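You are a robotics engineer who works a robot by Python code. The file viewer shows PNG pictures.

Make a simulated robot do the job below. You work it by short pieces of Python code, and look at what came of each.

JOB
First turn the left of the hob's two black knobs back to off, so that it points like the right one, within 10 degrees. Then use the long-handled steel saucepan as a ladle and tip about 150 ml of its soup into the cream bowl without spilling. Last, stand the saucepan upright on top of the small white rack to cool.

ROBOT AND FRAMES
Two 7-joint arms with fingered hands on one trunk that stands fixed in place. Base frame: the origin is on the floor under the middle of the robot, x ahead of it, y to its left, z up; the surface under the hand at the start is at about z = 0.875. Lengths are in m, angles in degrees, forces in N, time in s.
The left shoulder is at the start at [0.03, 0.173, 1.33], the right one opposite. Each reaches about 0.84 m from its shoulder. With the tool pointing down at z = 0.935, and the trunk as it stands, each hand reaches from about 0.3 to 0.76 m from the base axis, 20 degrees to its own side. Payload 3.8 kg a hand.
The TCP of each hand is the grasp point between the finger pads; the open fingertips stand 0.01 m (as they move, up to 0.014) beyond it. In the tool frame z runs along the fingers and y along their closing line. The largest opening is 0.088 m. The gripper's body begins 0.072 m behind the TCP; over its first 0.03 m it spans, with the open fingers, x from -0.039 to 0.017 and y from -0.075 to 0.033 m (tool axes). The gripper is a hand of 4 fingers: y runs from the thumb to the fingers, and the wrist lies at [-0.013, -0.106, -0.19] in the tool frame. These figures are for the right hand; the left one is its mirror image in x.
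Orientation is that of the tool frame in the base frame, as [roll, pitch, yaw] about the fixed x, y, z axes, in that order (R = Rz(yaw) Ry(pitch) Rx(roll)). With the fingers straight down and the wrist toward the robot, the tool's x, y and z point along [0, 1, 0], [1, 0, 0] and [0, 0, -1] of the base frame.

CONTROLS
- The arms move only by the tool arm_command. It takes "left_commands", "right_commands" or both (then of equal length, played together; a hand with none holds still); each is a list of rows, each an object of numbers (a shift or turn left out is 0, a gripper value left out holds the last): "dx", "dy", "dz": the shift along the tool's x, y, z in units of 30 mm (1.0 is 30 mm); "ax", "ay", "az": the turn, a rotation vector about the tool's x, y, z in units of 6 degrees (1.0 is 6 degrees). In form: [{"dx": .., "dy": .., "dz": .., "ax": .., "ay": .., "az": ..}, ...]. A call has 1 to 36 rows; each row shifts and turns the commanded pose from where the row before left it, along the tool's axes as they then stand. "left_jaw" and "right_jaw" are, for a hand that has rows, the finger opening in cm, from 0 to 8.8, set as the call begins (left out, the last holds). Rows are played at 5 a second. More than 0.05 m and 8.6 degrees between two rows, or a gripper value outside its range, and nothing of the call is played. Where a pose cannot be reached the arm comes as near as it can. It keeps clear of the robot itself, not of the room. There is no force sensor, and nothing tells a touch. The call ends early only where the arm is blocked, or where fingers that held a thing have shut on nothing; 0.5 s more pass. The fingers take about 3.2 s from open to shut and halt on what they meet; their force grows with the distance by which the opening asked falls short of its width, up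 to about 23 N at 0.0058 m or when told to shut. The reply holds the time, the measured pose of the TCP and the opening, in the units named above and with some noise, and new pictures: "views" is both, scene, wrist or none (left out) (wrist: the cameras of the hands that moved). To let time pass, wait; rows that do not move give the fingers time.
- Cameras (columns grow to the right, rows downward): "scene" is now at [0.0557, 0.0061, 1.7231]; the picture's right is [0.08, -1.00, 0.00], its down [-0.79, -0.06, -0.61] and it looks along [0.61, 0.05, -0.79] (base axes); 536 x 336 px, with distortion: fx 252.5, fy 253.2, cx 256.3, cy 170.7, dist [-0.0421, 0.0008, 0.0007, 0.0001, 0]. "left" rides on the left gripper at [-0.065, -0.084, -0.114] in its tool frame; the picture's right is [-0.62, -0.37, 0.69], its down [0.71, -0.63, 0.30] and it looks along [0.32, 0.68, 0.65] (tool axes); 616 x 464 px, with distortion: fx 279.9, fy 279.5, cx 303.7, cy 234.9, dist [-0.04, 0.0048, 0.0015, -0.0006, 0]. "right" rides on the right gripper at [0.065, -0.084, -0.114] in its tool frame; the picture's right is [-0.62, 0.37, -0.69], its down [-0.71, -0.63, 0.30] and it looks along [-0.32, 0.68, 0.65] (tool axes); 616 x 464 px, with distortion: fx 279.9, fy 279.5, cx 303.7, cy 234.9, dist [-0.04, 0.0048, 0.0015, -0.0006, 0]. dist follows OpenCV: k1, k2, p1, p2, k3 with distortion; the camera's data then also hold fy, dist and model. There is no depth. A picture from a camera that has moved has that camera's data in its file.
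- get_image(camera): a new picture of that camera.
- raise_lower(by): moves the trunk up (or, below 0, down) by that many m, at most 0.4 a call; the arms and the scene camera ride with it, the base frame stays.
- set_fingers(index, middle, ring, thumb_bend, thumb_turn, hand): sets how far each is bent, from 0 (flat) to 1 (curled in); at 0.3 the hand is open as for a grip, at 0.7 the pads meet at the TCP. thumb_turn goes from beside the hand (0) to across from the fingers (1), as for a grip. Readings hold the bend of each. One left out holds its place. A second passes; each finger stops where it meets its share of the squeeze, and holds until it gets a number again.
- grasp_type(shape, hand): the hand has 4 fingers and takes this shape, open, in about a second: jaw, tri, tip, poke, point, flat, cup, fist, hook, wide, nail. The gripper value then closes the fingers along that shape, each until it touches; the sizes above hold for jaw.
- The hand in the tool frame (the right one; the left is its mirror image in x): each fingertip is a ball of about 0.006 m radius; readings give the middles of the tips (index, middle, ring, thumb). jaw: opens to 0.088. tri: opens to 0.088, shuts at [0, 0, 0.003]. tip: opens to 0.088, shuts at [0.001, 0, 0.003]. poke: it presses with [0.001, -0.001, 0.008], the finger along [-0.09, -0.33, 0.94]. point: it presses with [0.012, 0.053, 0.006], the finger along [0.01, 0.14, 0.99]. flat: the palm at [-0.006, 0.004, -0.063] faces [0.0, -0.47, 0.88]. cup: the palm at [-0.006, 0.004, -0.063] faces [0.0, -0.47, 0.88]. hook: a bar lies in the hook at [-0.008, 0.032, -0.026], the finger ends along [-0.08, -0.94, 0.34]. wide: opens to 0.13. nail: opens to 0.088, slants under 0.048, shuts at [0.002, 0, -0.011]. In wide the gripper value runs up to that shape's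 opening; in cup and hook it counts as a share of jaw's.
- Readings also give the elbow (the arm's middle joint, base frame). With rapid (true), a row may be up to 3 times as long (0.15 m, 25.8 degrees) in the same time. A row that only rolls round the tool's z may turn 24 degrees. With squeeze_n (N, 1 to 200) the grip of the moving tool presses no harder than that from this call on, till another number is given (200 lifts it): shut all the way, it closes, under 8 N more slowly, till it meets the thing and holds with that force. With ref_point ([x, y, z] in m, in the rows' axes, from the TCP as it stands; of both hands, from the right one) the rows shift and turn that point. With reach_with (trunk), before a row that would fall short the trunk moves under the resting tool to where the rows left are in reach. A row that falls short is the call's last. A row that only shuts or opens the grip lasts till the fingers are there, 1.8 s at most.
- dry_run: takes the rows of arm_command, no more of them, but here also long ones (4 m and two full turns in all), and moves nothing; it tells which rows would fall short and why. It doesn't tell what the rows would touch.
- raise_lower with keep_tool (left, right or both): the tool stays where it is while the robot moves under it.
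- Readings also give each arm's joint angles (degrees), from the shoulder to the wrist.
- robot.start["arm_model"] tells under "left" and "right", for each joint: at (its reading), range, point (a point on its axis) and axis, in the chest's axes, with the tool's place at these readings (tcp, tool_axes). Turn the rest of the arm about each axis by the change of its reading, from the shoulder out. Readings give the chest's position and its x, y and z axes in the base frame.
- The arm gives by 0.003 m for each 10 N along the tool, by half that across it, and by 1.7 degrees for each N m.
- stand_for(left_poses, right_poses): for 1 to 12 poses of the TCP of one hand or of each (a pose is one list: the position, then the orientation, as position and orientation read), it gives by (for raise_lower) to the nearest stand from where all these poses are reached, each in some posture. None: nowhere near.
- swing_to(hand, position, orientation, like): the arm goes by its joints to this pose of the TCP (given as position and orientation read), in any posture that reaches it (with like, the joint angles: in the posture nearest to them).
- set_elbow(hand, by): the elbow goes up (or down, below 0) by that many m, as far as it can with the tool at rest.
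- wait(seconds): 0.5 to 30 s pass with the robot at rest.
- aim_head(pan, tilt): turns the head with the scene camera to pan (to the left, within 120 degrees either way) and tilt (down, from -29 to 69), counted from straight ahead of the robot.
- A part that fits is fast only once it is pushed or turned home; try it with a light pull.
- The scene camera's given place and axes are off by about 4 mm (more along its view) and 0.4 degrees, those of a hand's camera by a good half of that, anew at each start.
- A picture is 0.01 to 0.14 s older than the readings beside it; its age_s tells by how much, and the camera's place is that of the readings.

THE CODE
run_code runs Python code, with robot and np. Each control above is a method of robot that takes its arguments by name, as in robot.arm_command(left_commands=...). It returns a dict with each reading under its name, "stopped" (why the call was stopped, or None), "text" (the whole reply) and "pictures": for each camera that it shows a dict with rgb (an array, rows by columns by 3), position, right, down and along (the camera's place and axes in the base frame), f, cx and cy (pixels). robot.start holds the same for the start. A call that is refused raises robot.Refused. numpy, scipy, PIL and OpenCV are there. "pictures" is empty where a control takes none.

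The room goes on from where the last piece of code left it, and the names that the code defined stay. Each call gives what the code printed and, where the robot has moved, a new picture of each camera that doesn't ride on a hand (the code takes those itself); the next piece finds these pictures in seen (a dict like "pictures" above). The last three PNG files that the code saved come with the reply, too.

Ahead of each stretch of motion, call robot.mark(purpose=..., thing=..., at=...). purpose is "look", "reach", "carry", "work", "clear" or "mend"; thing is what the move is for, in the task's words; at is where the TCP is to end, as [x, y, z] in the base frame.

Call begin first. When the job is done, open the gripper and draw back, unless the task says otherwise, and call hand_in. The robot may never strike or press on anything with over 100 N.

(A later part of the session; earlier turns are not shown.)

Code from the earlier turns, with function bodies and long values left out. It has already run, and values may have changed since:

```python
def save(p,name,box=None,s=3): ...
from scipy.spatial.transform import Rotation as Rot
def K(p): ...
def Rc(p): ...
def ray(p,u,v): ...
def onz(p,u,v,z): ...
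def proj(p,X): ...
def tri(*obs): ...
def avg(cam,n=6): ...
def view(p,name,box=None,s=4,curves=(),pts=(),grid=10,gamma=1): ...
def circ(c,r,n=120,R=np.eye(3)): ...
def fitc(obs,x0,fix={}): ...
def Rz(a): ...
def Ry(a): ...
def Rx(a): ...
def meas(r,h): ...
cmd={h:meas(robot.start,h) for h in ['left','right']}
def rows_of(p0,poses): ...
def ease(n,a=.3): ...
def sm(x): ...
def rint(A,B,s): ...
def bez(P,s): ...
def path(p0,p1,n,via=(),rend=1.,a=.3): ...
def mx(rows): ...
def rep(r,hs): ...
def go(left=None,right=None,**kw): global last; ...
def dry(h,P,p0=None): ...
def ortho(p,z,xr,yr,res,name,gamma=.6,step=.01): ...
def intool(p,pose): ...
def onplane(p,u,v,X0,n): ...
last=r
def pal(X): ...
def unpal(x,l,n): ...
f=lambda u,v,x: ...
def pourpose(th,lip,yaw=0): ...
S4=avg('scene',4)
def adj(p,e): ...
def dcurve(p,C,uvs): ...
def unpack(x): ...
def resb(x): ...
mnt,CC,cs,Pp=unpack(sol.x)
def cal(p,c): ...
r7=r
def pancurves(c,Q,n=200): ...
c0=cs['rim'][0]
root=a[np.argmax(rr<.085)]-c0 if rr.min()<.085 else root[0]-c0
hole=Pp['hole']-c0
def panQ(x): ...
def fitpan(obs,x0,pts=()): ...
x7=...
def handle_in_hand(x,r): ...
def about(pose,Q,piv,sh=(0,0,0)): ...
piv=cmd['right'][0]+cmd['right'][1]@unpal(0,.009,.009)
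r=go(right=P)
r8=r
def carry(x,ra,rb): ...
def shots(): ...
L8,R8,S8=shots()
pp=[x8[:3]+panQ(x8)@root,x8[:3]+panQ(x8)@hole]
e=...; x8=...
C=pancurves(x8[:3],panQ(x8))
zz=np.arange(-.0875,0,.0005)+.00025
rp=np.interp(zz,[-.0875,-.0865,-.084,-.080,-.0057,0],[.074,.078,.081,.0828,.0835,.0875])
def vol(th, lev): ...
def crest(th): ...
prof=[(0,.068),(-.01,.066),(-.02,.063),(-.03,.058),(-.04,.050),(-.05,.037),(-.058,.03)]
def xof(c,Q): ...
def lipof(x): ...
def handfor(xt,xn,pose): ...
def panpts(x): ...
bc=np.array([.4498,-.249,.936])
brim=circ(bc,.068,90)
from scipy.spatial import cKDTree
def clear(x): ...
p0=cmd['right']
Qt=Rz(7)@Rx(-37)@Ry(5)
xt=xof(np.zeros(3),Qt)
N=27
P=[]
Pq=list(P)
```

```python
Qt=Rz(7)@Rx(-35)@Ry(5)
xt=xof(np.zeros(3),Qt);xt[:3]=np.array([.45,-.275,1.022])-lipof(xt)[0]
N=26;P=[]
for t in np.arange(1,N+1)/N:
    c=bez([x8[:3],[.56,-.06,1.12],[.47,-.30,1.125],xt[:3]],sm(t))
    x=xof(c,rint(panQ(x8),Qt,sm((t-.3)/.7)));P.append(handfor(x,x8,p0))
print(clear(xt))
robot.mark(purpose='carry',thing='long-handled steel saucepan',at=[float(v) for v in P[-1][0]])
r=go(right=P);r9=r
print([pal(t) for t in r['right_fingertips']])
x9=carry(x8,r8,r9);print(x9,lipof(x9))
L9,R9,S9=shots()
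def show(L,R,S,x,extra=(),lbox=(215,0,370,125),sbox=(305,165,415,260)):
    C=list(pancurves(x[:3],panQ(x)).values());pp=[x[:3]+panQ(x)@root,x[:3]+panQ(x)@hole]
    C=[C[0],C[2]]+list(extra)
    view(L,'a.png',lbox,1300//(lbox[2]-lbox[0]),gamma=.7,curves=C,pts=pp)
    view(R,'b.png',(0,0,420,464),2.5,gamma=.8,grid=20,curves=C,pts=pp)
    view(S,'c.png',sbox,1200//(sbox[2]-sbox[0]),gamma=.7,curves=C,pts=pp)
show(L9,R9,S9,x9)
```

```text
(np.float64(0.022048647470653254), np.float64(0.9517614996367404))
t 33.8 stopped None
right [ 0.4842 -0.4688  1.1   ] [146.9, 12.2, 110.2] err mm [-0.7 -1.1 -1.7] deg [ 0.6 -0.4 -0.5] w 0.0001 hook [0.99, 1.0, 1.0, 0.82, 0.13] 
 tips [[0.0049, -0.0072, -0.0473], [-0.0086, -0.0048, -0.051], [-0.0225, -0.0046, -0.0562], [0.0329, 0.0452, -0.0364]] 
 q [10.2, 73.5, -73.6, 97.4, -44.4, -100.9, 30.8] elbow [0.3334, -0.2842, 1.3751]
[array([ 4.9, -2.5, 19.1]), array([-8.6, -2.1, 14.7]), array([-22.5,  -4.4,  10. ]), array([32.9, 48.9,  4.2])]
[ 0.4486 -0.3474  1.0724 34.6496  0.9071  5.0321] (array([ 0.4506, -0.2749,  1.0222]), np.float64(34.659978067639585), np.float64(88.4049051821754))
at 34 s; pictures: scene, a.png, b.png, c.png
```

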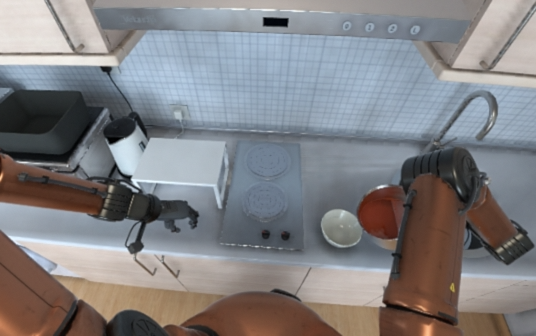

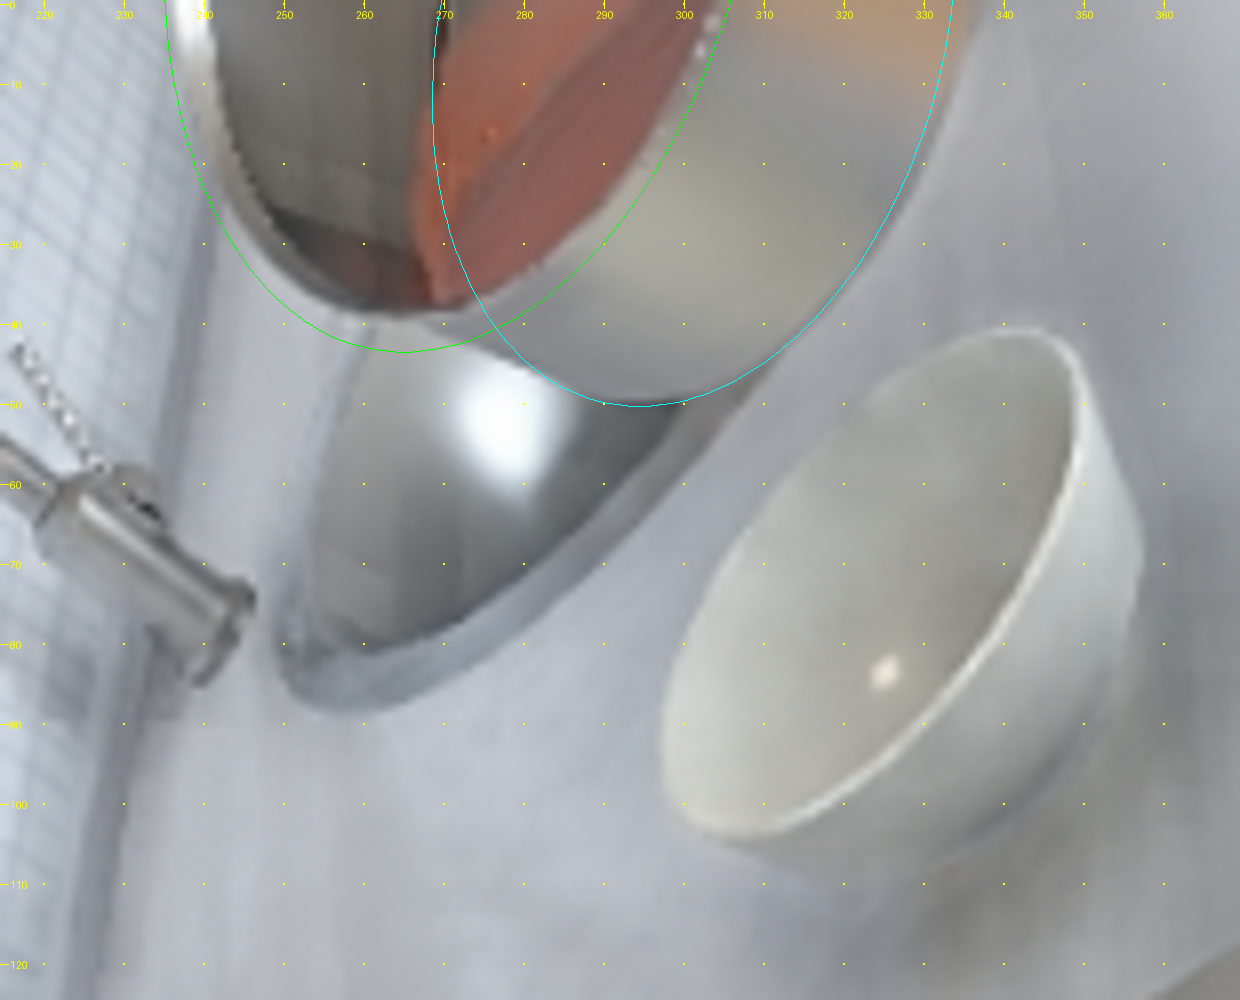

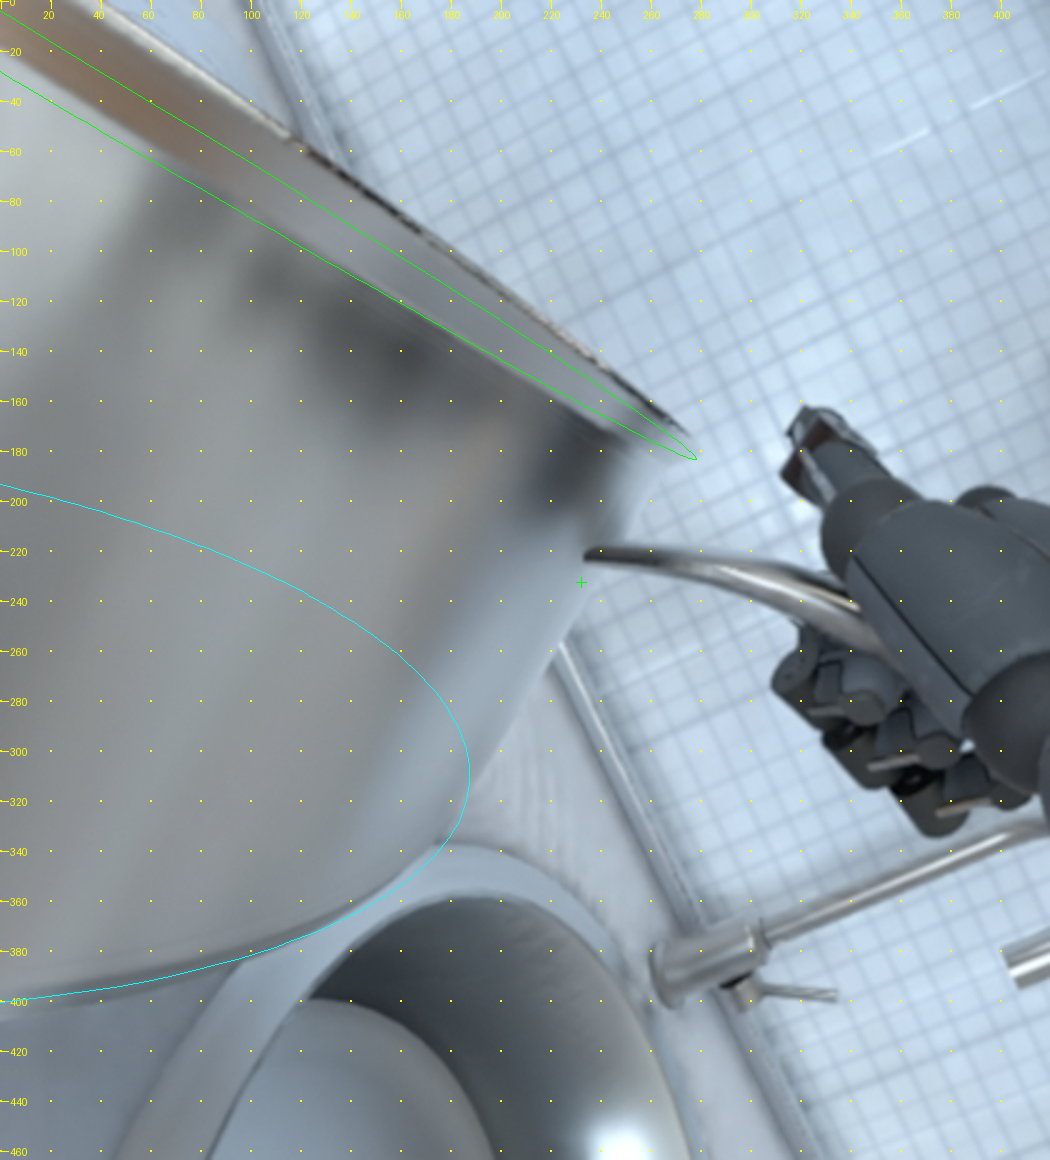

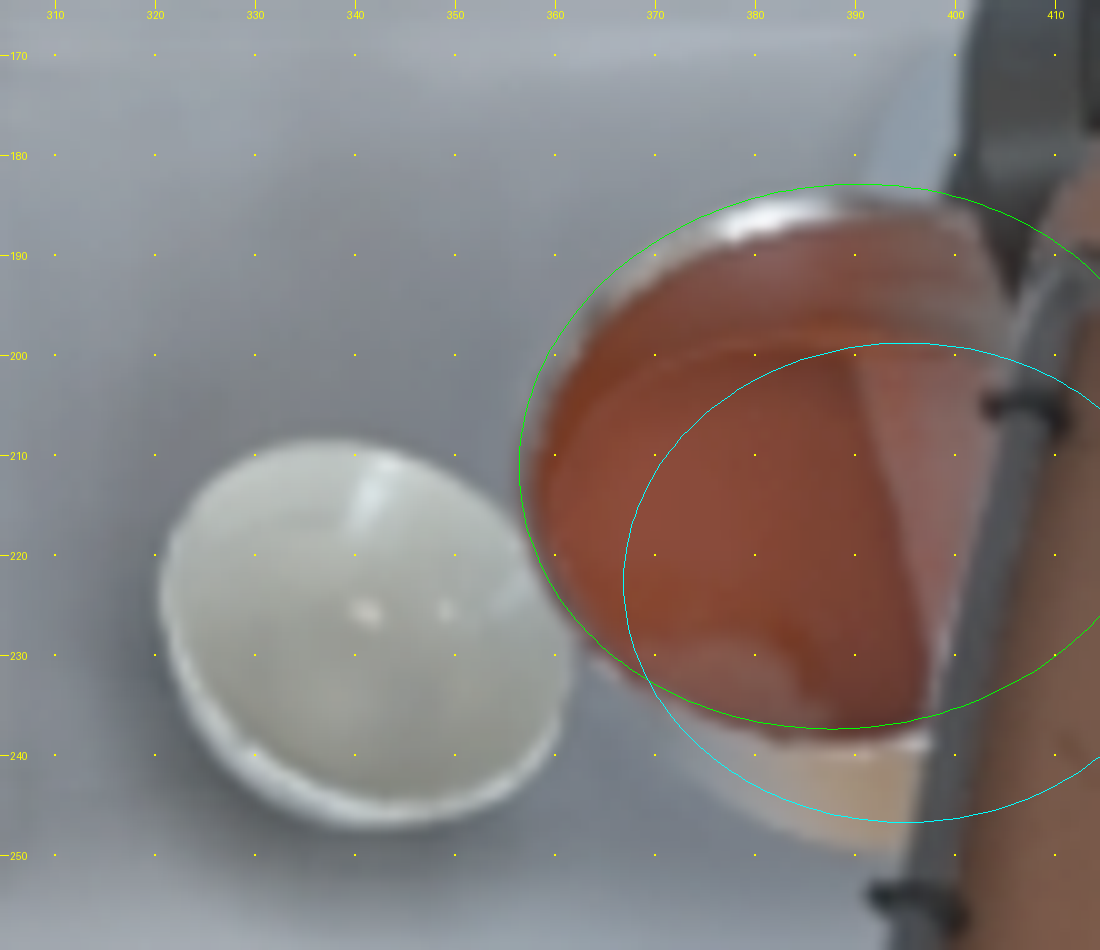

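```python
root=np.array([.5477,-.0693,.9584])-c0
x9,e=fitpan([(L9,'rim',[(236.5,3),(240,21),(249,34.5),(262,39.3),(277,36),(290,25.5),(302,6)],1),(L9,'base',[(299,49.5),(312,42.5),(324,30),(333,12)],.6),
 (R9,'rim',[(50,10),(100,45),(150,79.5),(200,116),(240,145.5),(270,169)],.5),(R9,'base',[(20,404),(80,391),(130,371)],.1),
 (S9,'rim',[(390,184),(378,185),(367,191),(359,202),(357,213),(361,226.5),(372,235.3),(388,239.4)],1)],x9,[(R9,root,(233.5,221.5),.5)]);print(x9,e,lipof(x9))
def waterline(x,obs):
    Q=panQ(x);th=lipof(x)[1]
    for p,uv in obs:
        X=np.array([onplane(p,u,v,x[:3]+Q@[0,0,-.0875],Q[:,2]) for u,v in uv]);print(X[:,2],[round(vol(th,z-x[2])) for z in X[:,2]])
waterline(x9,[(L9,[(272,24),(280,13),(289,1)]),(S9,[(390.3,202),(393.7,215),(396.7,227)])])
def surf(x,V):
    from scipy.optimize import brentq
    th=lipof(x)[1];lev=brentq(lambda l:vol(th,l)-V,-.15,.02);Q=panQ(x);t=np.linspace(0,2*np.pi,200);n=Q[2]
    u,v=.083*np.cos(t),.083*np.sin(t);w=(lev-n[0]*u-n[1]*v)/n[2];k=w>-.0875
    A=x[:3]+np.c_[u,v,w][k]@Q.T;return np.r_[A,A[:1]]
show(L9,R9,S9,x9,[surf(x9,357)])
```

```text
[ 0.4423 -0.3454  1.0764 32.8325  1.2252  6.6122] [-0.2  0.8  0.8 -0.5 -0.3  0.2  0.2  1.   0.3  0.5  0.7 -0.4 -0.  -0.1  0.3  0.2 -0.   0.7  0.7  0.5  0.   0.9  0.5 -0.4 -0.7  0.2  0.2  0.6  0.  -0.1  0. ] (array([ 0.4452, -0.2714,  1.0286]), np.float64(32.85280240252044), np.float64(87.7411134681926))
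[1.0101 1.0119 1.0135] [343, 371, 397]
[1.0062 1.0069 1.0073] [285, 295, 301]
at 34 s; pictures: a.png, b.png, c.png
```

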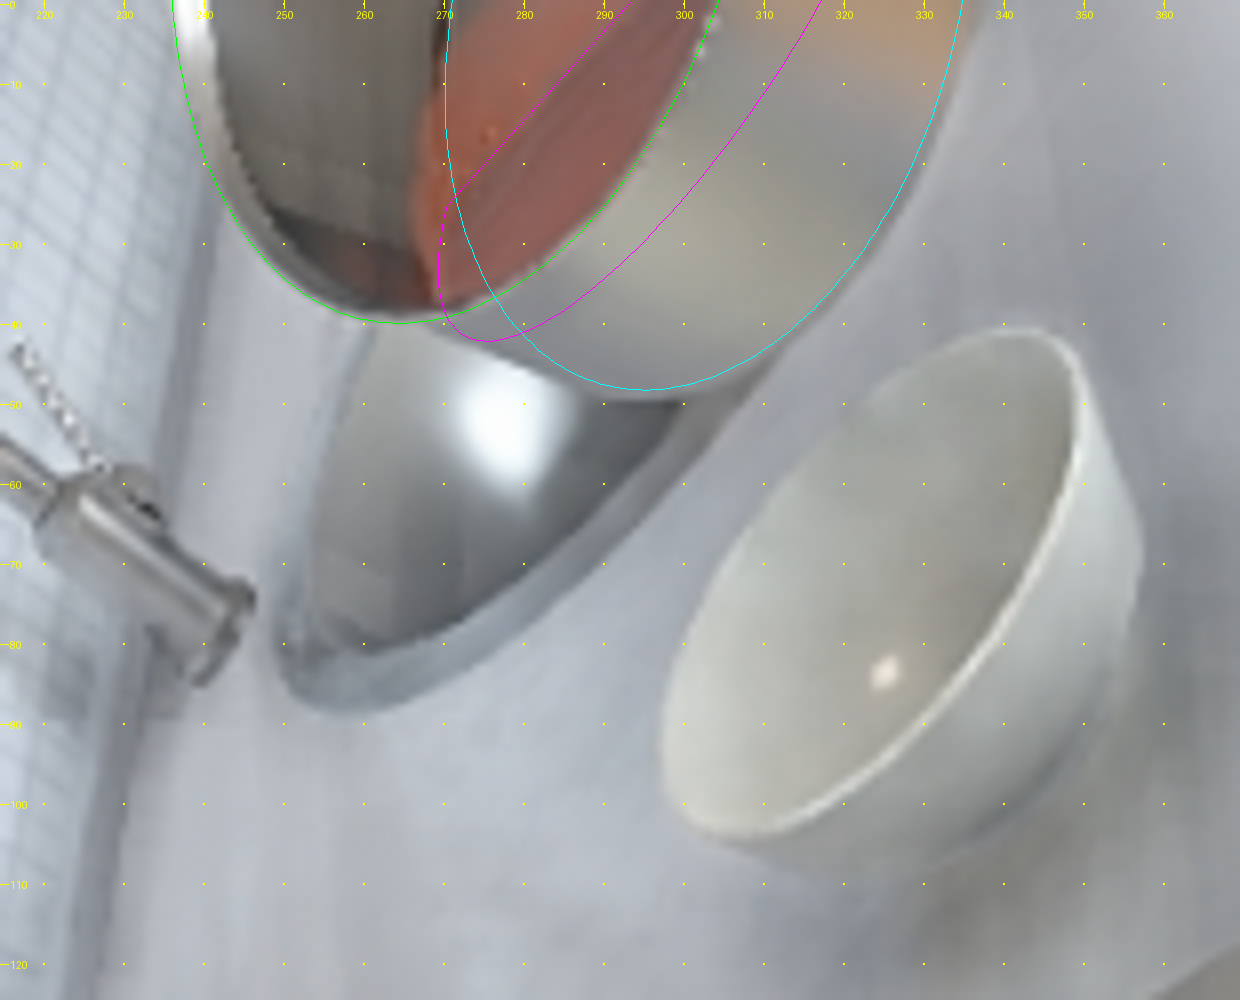

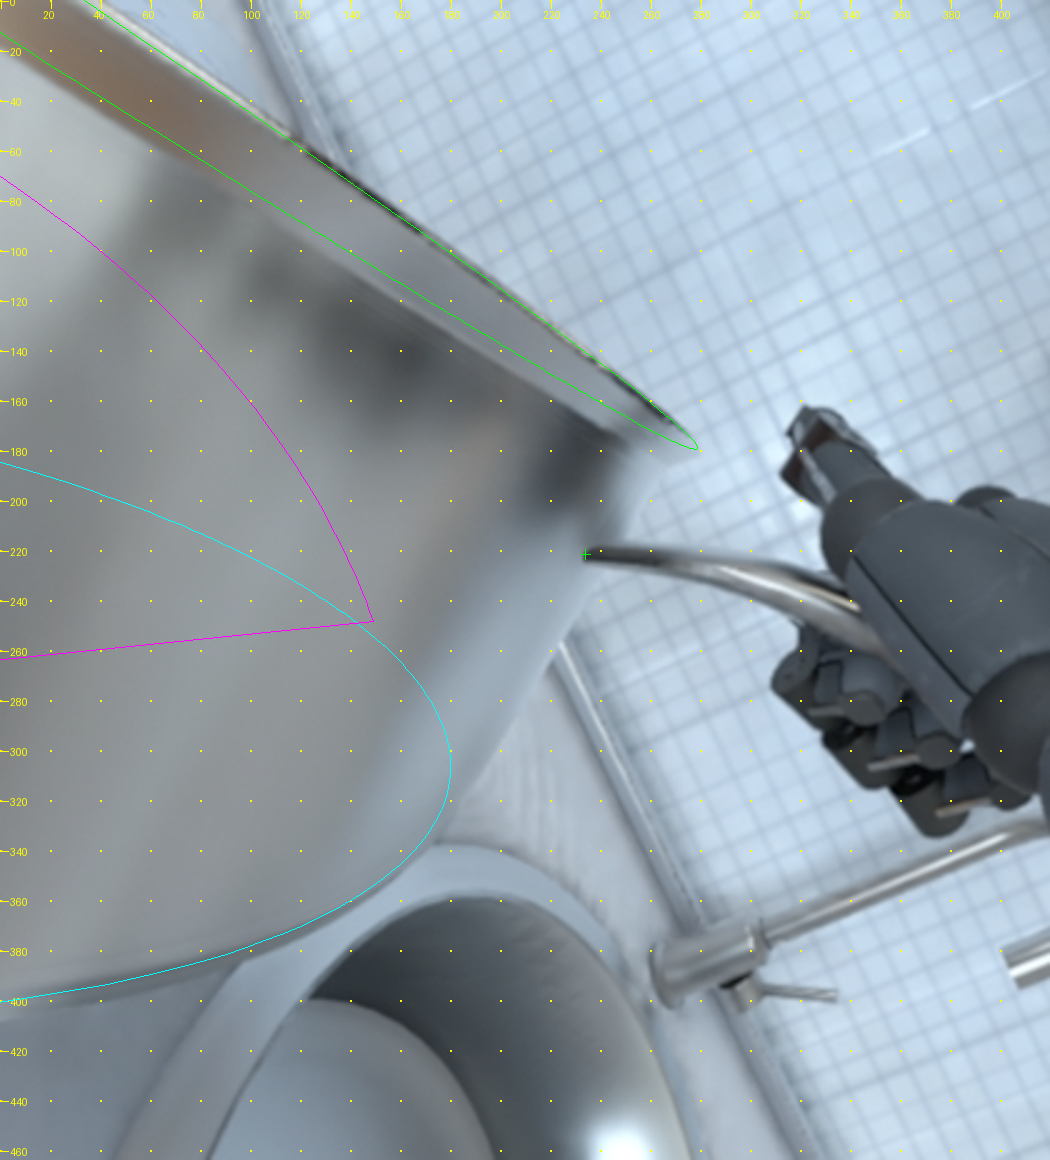

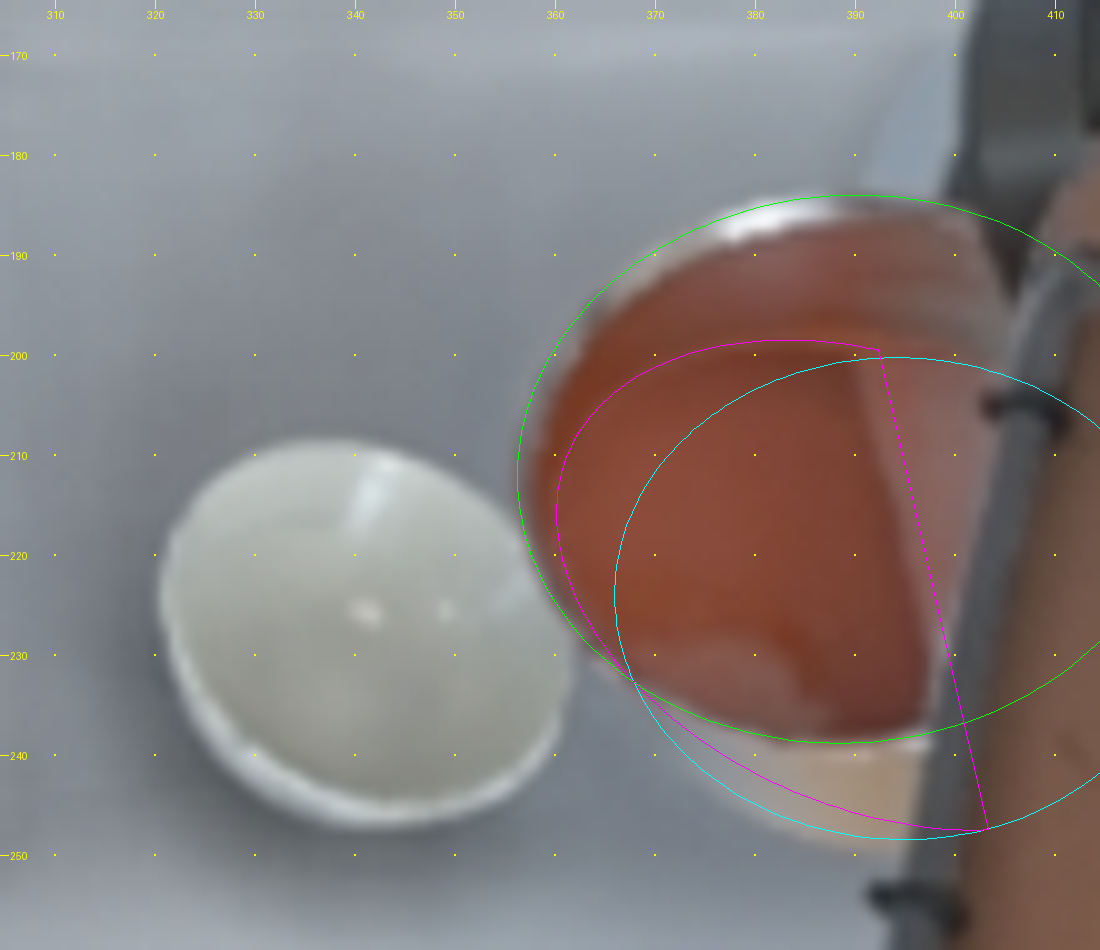

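```python
from scipy.optimize import brentq
FL=-.085
zz=np.arange(FL,0,.0005)+.00025
rp=np.interp(zz,[FL,FL+.002,FL+.005,-.0057,0],[.078,.0815,.0828,.0835,.0875])
print('V0',vol(0,.9111-.9815),[(th,round(vol(th,crest(th)))) for th in range(44,68,2)])
def xpour(xn,th,lx=.45,ly=-.268,gap=.012):
    l,t0,az=lipof(xn);Q=Rz(az-90)@Rx(-(th-t0))@Rz(90-az)@panQ(xn)
    x=xof(np.zeros(3),Q);o=np.array([lx,ly,0])-lipof(x)[0]
    z=1.06
    while clear(np.r_[o+[0,0,z],x[3:]])[0]>gap: z-=.002
    z=brentq(lambda z:clear(np.r_[o+[0,0,z],x[3:]])[0]-gap,z,z+.002)
    return np.r_[o+[0,0,z],x[3:]]
cmd['right']=meas(last,'right');p0=cmd['right']
l0,t0,_=lipof(x9);g0=clear(x9)[0];print(g0)
dth=np.array([.5,1.2,1.8,2,2,1.9,1.6,1.3,1.0,.85]+[.75]*11+[.55,.3]);ths=t0+np.cumsum(dth)*(56.3-t0)/dth.sum()
P=[]
for th in ths:
    s=min(1,(th-t0)/(47-t0));s=1-(1-s)**1.5
    x=xpour(x9,th,l0[0]+(.45-l0[0])*s,l0[1]+(-.269-l0[1])*s,g0+(.011-g0)*s);P.append(handfor(x,x9,p0));print(round(th,1),lipof(x)[0],np.round(clear(x),3))
d=dry('right',P)
```

```text
V0 308.40771595481283 [(44, 371), (46, 335), (48, 301), (50, 270), (52, 241), (54, 215), (56, 192), (58, 172), (60, 153), (62, 136), (64, 119), (66, 104)]
0.02189300941984473
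33.4 [ 0.4455 -0.2712  1.0273] [0.021 0.955]
34.6 [ 0.446  -0.2709  1.0239] [0.02  0.953]
36.4 [ 0.4469 -0.2705  1.0184] [0.018 0.949]
38.4 [ 0.4477 -0.2701  1.013 ] [0.016 0.946]
40.4 [ 0.4485 -0.2697  1.0081] [0.014 0.943]
42.3 [ 0.4491 -0.2694  1.0026] [0.013 0.94 ]
43.9 [ 0.4495 -0.2692  0.998 ] [0.012 0.937]
45.3 [ 0.4498 -0.2691  0.9946] [0.011 0.935]
46.3 [ 0.4499 -0.269   0.9925] [0.011 0.934]
47.1 [ 0.45   -0.269   0.9907] [0.011 0.934]
47.9 [ 0.45   -0.269   0.9895] [0.011 0.933]
48.6 [ 0.45   -0.269   0.9883] [0.011 0.933]
49.4 [ 0.45   -0.269   0.9871] [0.011 0.933]
50.1 [ 0.45   -0.269   0.9858] [0.011 0.933]
50.9 [ 0.45   -0.269   0.9845] [0.011 0.932]
51.7 [ 0.45   -0.269   0.9835] [0.011 0.932]
52.4 [ 0.45   -0.269   0.9825] [0.011 0.932]
53.2 [ 0.45   -0.269   0.9814] [0.011 0.932]
53.9 [ 0.45   -0.269   0.9802] [0.011 0.932]
54.7 [ 0.45  -0.269  0.979] [0.011 0.932]
55.4 [ 0.45   -0.269   0.9781] [0.011 0.932]
56.0 [ 0.45   -0.269   0.9775] [0.011 0.932]
56.3 [ 0.45   -0.269   0.9771] [0.011 0.932]
(np.float64(0.0041), np.float64(2.02)) every row is in reach
right fingertips at the last pose, as now bent (base frame): [[0.458, -0.407, 1.15], [0.462, -0.416, 1.161], [0.464, -0.424, 1.173], [0.492, -0.36, 1.143]]
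at 35 s; pictures: scene
```

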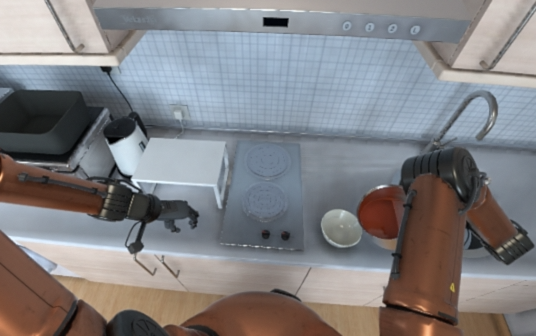

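```python
robot.mark(purpose='work',thing='soup from the saucepan into the cream bowl',at=[float(v) for v in P[-1][0]])
r=go(right=P,views='both');r10=r
La=cal(robot.get_image(camera='left')['pictures']['left'],'L')
print([pal(t) for t in r['right_fingertips']])
x10=carry(x9,r9,r10);print(x10,lipof(x10))
show(La,cal(r['pictures']['right'],'R'),cal(r['pictures']['scene'],'S'),x10)
```

```text
t 39.9 stopped None
right [ 0.4922 -0.4218  1.118 ] [157.9, 33.2, 114.8] err mm [ 1.4  0.1 -2.5] deg [0.2 0.5 0.2] w 0.0001 hook [1.0, 1.0, 1.0, 0.78, 0.13] 
 tips [[0.0058, -0.0042, -0.0482], [-0.0086, -0.0048, -0.051], [-0.0225, -0.0046, -0.0562], [0.0384, 0.0418, -0.0348]] 
 q [-8.7, 75.1, -79.8, 115.0, -37.4, -92.4, 11.9] elbow [0.3449, -0.1872, 1.4064]
[array([ 5.8, -0.3, 16.9]), array([-8.6, -2.1, 14.7]), array([-22.5,  -4.4,  10. ]), array([38.4, 46.6,  7.2])]
[ 0.4486 -0.3177  1.0487 56.1086  2.0426  7.7877] (array([ 0.4507, -0.2686,  0.9755]), np.float64(56.13303076492948), np.float64(87.53981088782807))
at 40 s; pictures: scene, a.png, b.png, c.png
```

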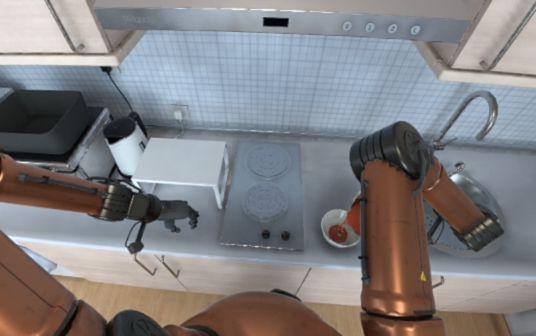

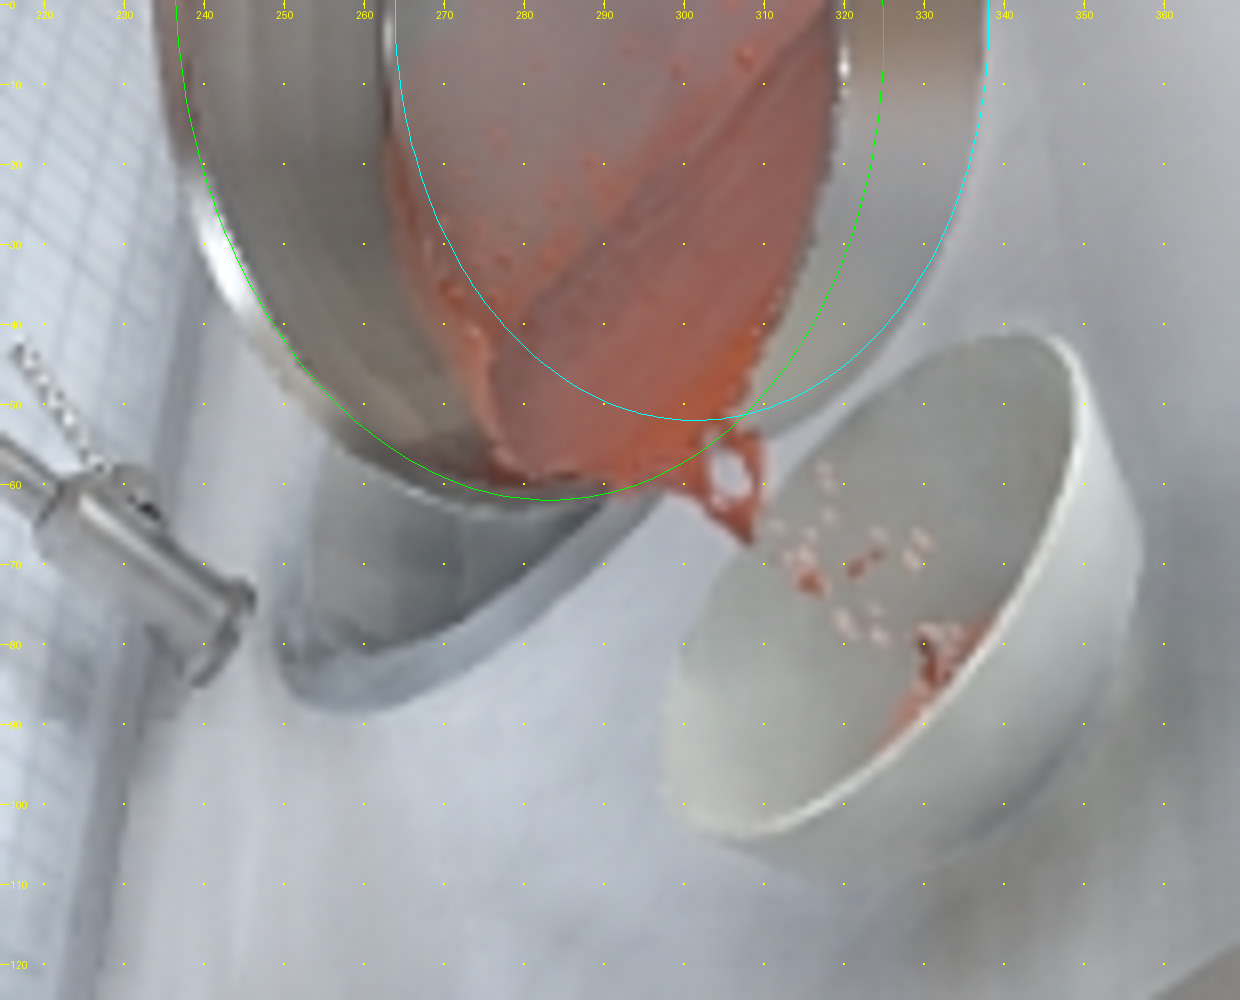

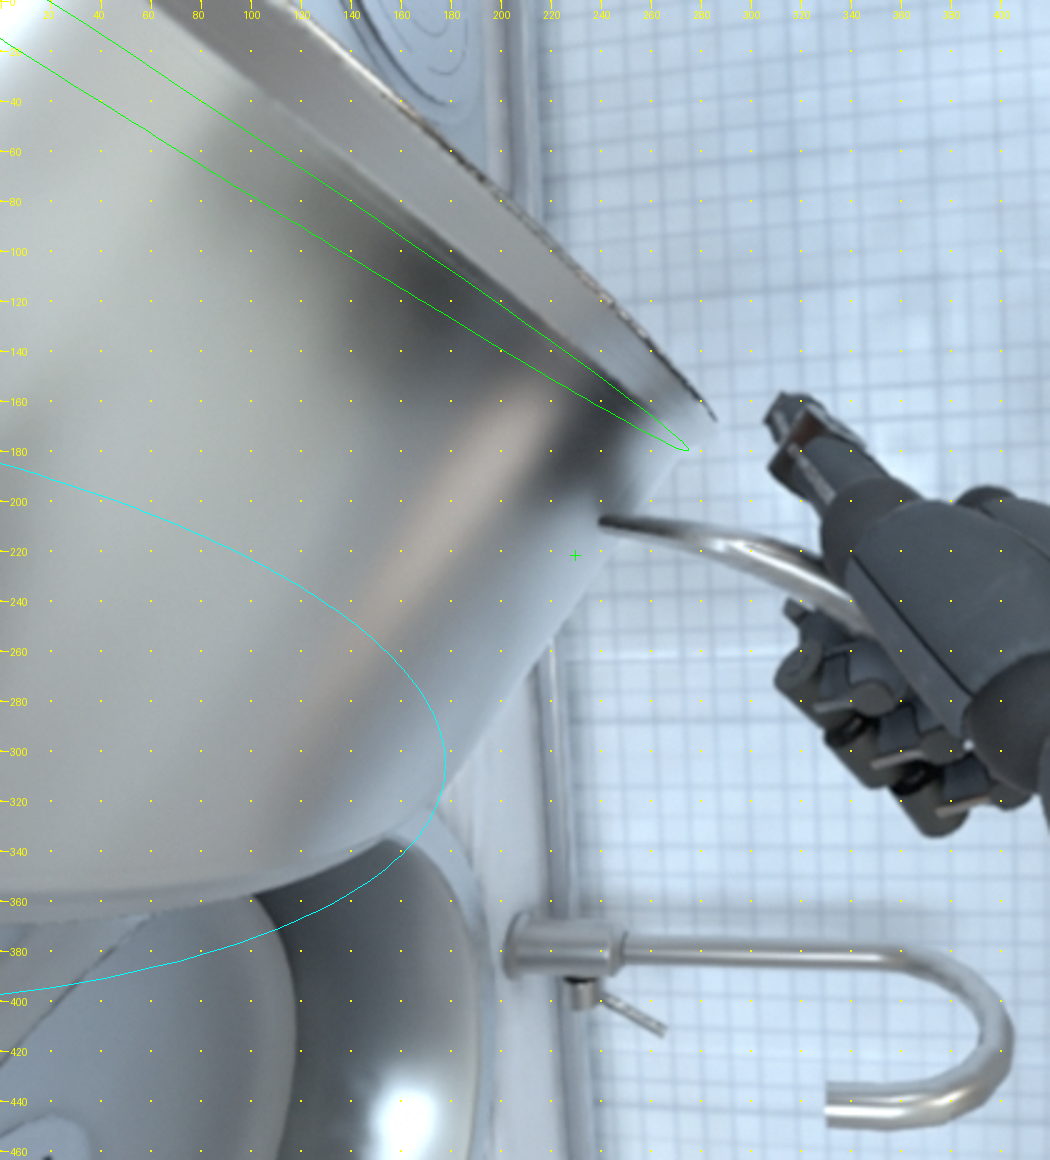

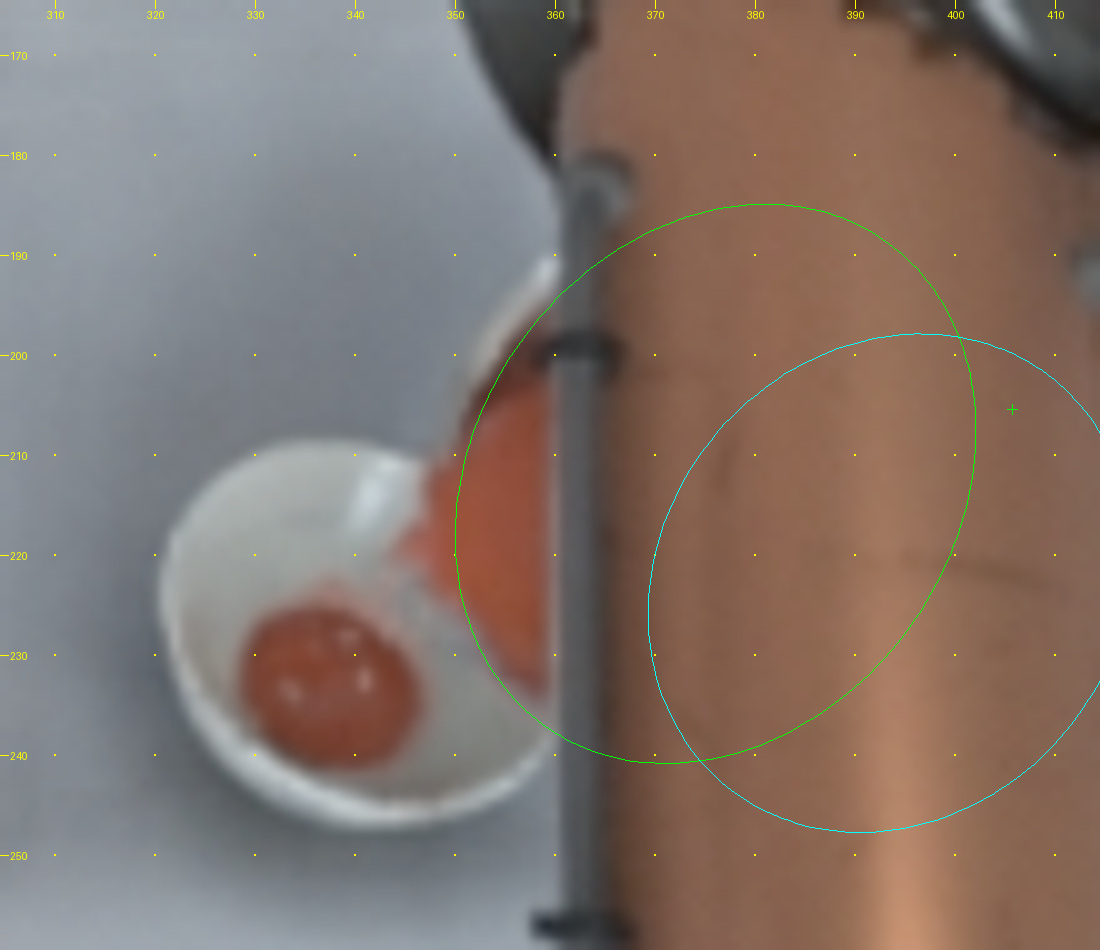

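```python
Ra=cal(r10['pictures']['right'],'R');Sa=cal(r10['pictures']['scene'],'S')
x10,e=fitpan([(La,'rim',[(233.8,3),(239,27),(250,48),(262,59.5),(278,64),(310,43),(317,25),(320,5)],1),(La,'base',[(315,52.5),(326,43),(334,27),(338,8)],.6),
 (Ra,'rim',[(130,14),(170,51),(210,89),(250,129),(280,160)],.5),(Ra,'base',[(20,368),(80,362),(130,348)],.1),
 (Sa,'rim',[(358,191),(353,198),(349.5,206),(355,231)],.7)],x10,[(Ra,root,(239.5,208),.5)]);print(x10,e,lipof(x10),clear(x10))
L10,R10,S10=shots()
bz=[-.055,-.052,-.05,-.04,-.03,-.02,-.01,0];br=[.02,.031,.036,.0485,.055,.0588,.0615,.0645]
def bvol(z): s=np.linspace(bz[0],z,200);return np.trapezoid(np.pi*np.interp(s,bz,br)**2,s)*1e6
def blev(V): z=brentq(lambda z:bvol(z)-V,bz[0],0);return circ(bc+[0,0,z],np.interp(z,bz,br))
show(L10,R10,S10,x10,[surf(x10,270),blev(50),blev(150)])
```

```text
[ 0.4521 -0.3089  1.0555 52.4937  4.2116  8.7881] [ 0.2 -0.2  0.1  0.7  0.2 -0.1 -0.1  0.5  0.9  1.   0.7  0.8 -0.3  0.   0.3  0.3 -1.1  0.8  0.8  0.7  0.8  0.1 -0.5 -1.6  0.  -0.1  0. ] (array([ 0.4571, -0.2556,  0.9854]), np.float64(52.61232872836871), np.float64(84.69651576517705)) (np.float64(0.005125528011250868), np.float64(0.9353861953201993))
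at 44 s; pictures: a.png, b.png, c.png
```

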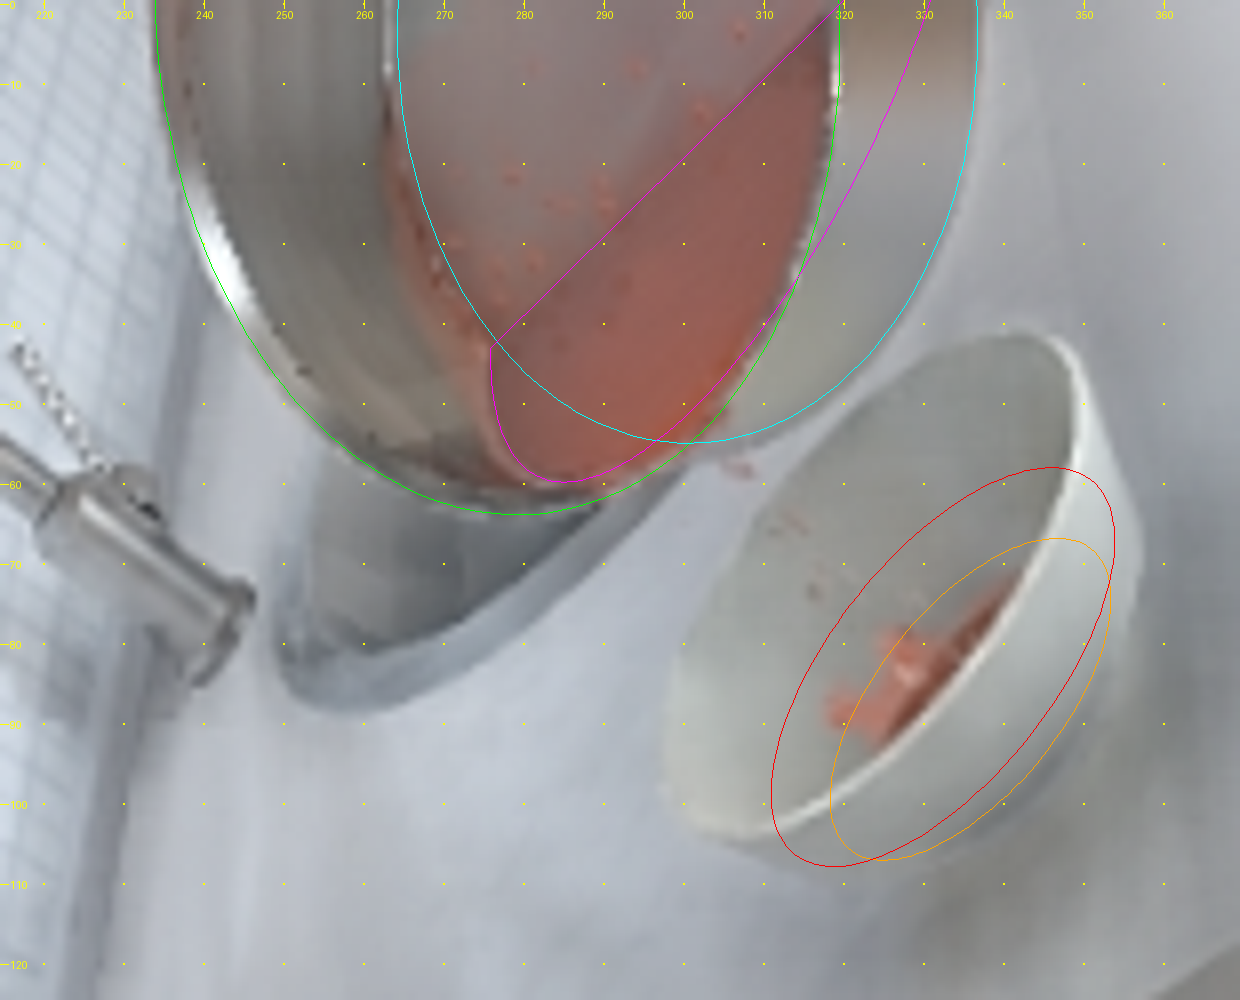

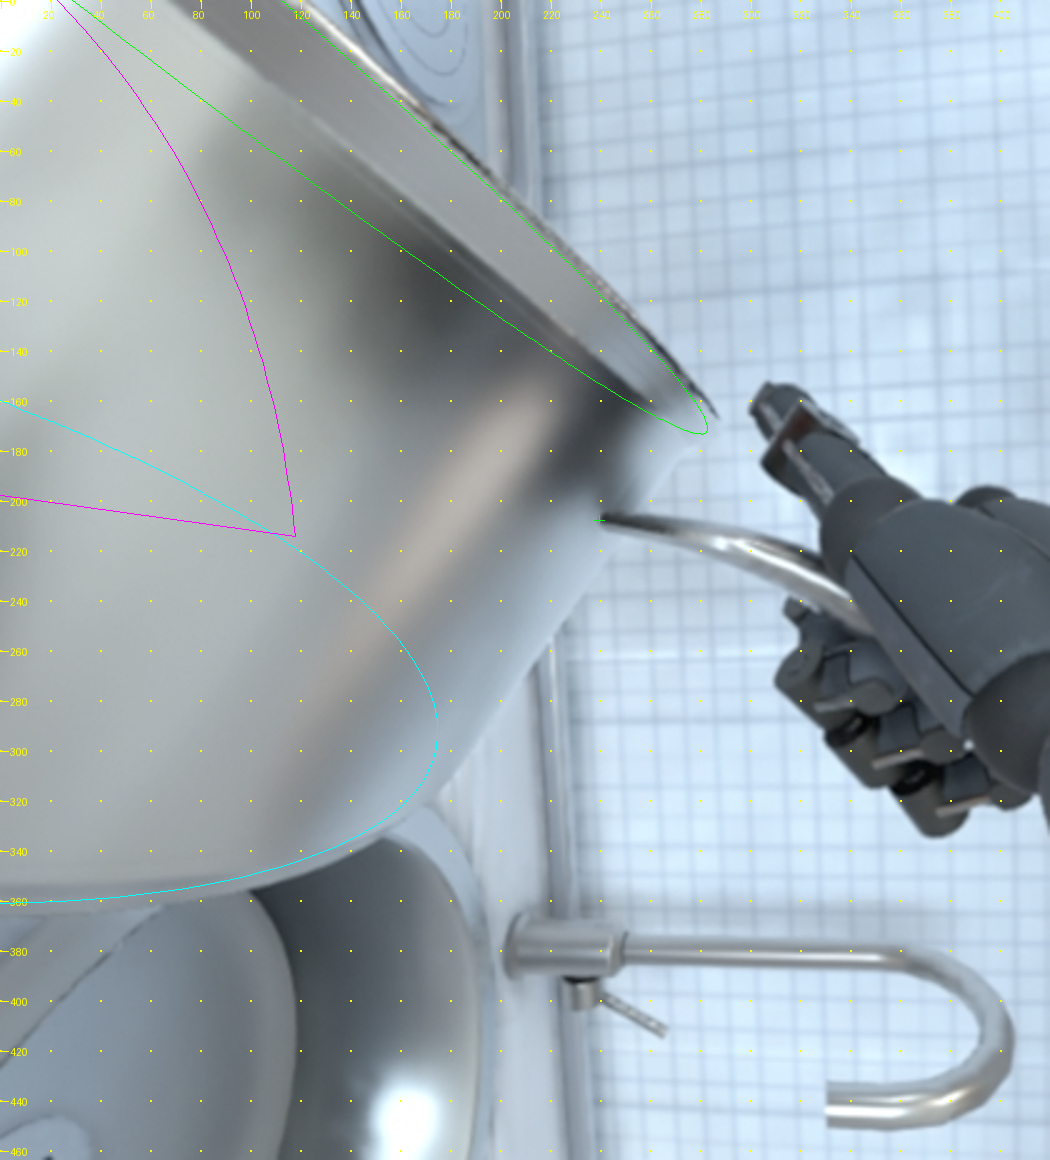

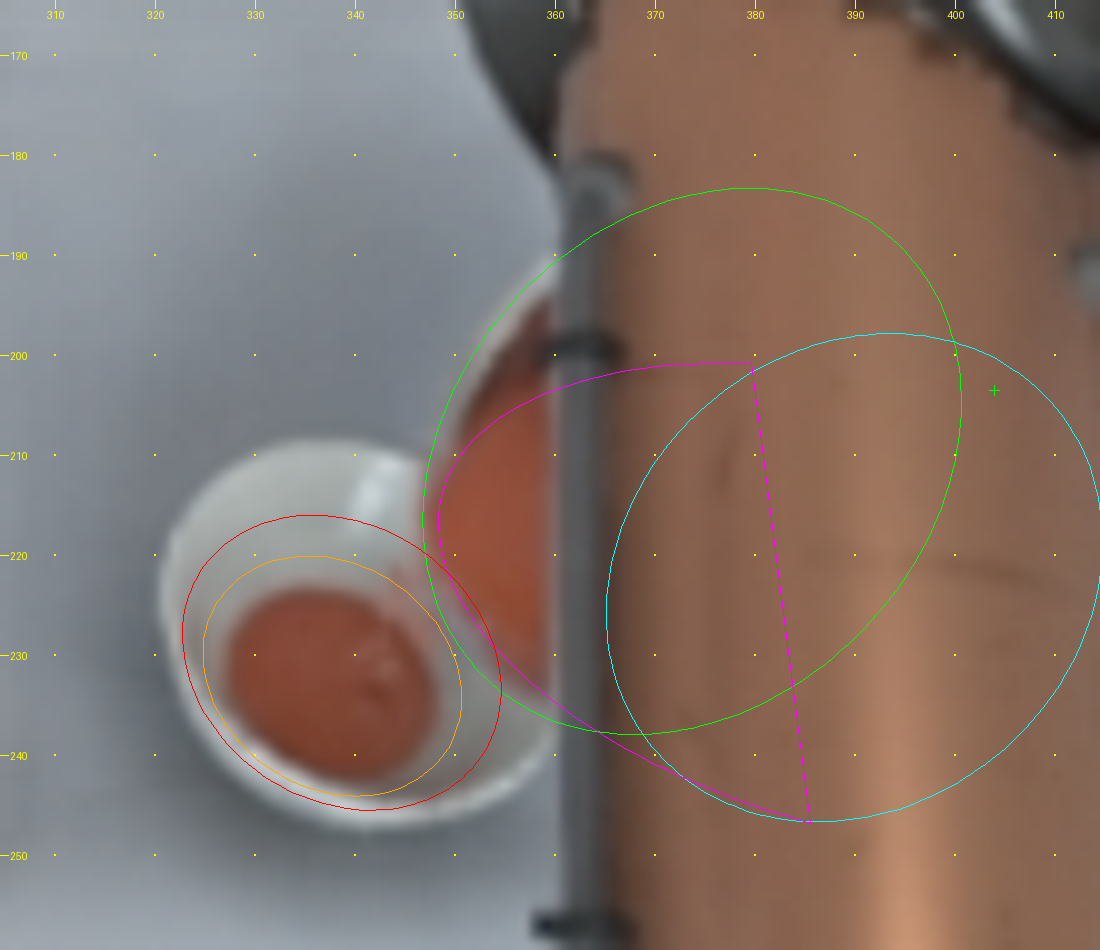

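```python
cmd['right']=meas(last,'right');p0=cmd['right']
xe=xpour(x10,61.6,.452,-.264,.013);l0=lipof(x10)[0];l1=lipof(xe)[0]
P=[]
for s in ease(13,.15):
    x=xof(np.zeros(3),rint(panQ(x10),panQ(xe),s));k=1-(1-s)**2;x[:3]=l0+(l1-l0)*[k,k,s]-lipof(x)[0];P.append(handfor(x,x10,p0))
r=go(right=P+[P[-1]]*4,views='both');r11=r
La=cal(robot.get_image(camera='left')['pictures']['left'],'L');Ra=cal(r['pictures']['right'],'R');Sa=cal(r['pictures']['scene'],'S')
print([pal(t) for t in r['right_fingertips']])
x11=carry(x10,r10,r11);print(x11,lipof(x11))
show(La,Ra,Sa,x11,[surf(x11,190),blev(100),blev(150)])
```

```text
t 50.2 stopped None
right [ 0.4888 -0.4066  1.1314] [163.8, 40.9, 118.3] err mm [-0.4  1.  -0.6] deg [-0.  -0.1 -0.1] w 0.0001 hook [1.0, 1.0, 1.0, 0.75, 0.13] 
 tips [[0.0068, -0.0046, -0.0486], [-0.0094, -0.0055, -0.052], [-0.0225, -0.0046, -0.0562], [0.042, 0.041, -0.035]] 
 q [-16.1, 77.5, -83.5, 121.2, -34.0, -90.0, 7.0] elbow [0.3427, -0.1455, 1.4103]
[array([ 6.8, -0.8, 16.7]), array([-9.4, -3.2, 14.2]), array([-22.5,  -4.4,  10. ]), array([42. , 45.8,  7.4])]
[ 0.4479 -0.3048  1.0526 61.5285  4.6883  9.4055] (array([ 0.4518, -0.2631,  0.975 ]), np.float64(61.63242312103446), np.float64(84.67014942357854))
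at 50 s; pictures: scene, a.png, b.png, c.png
```

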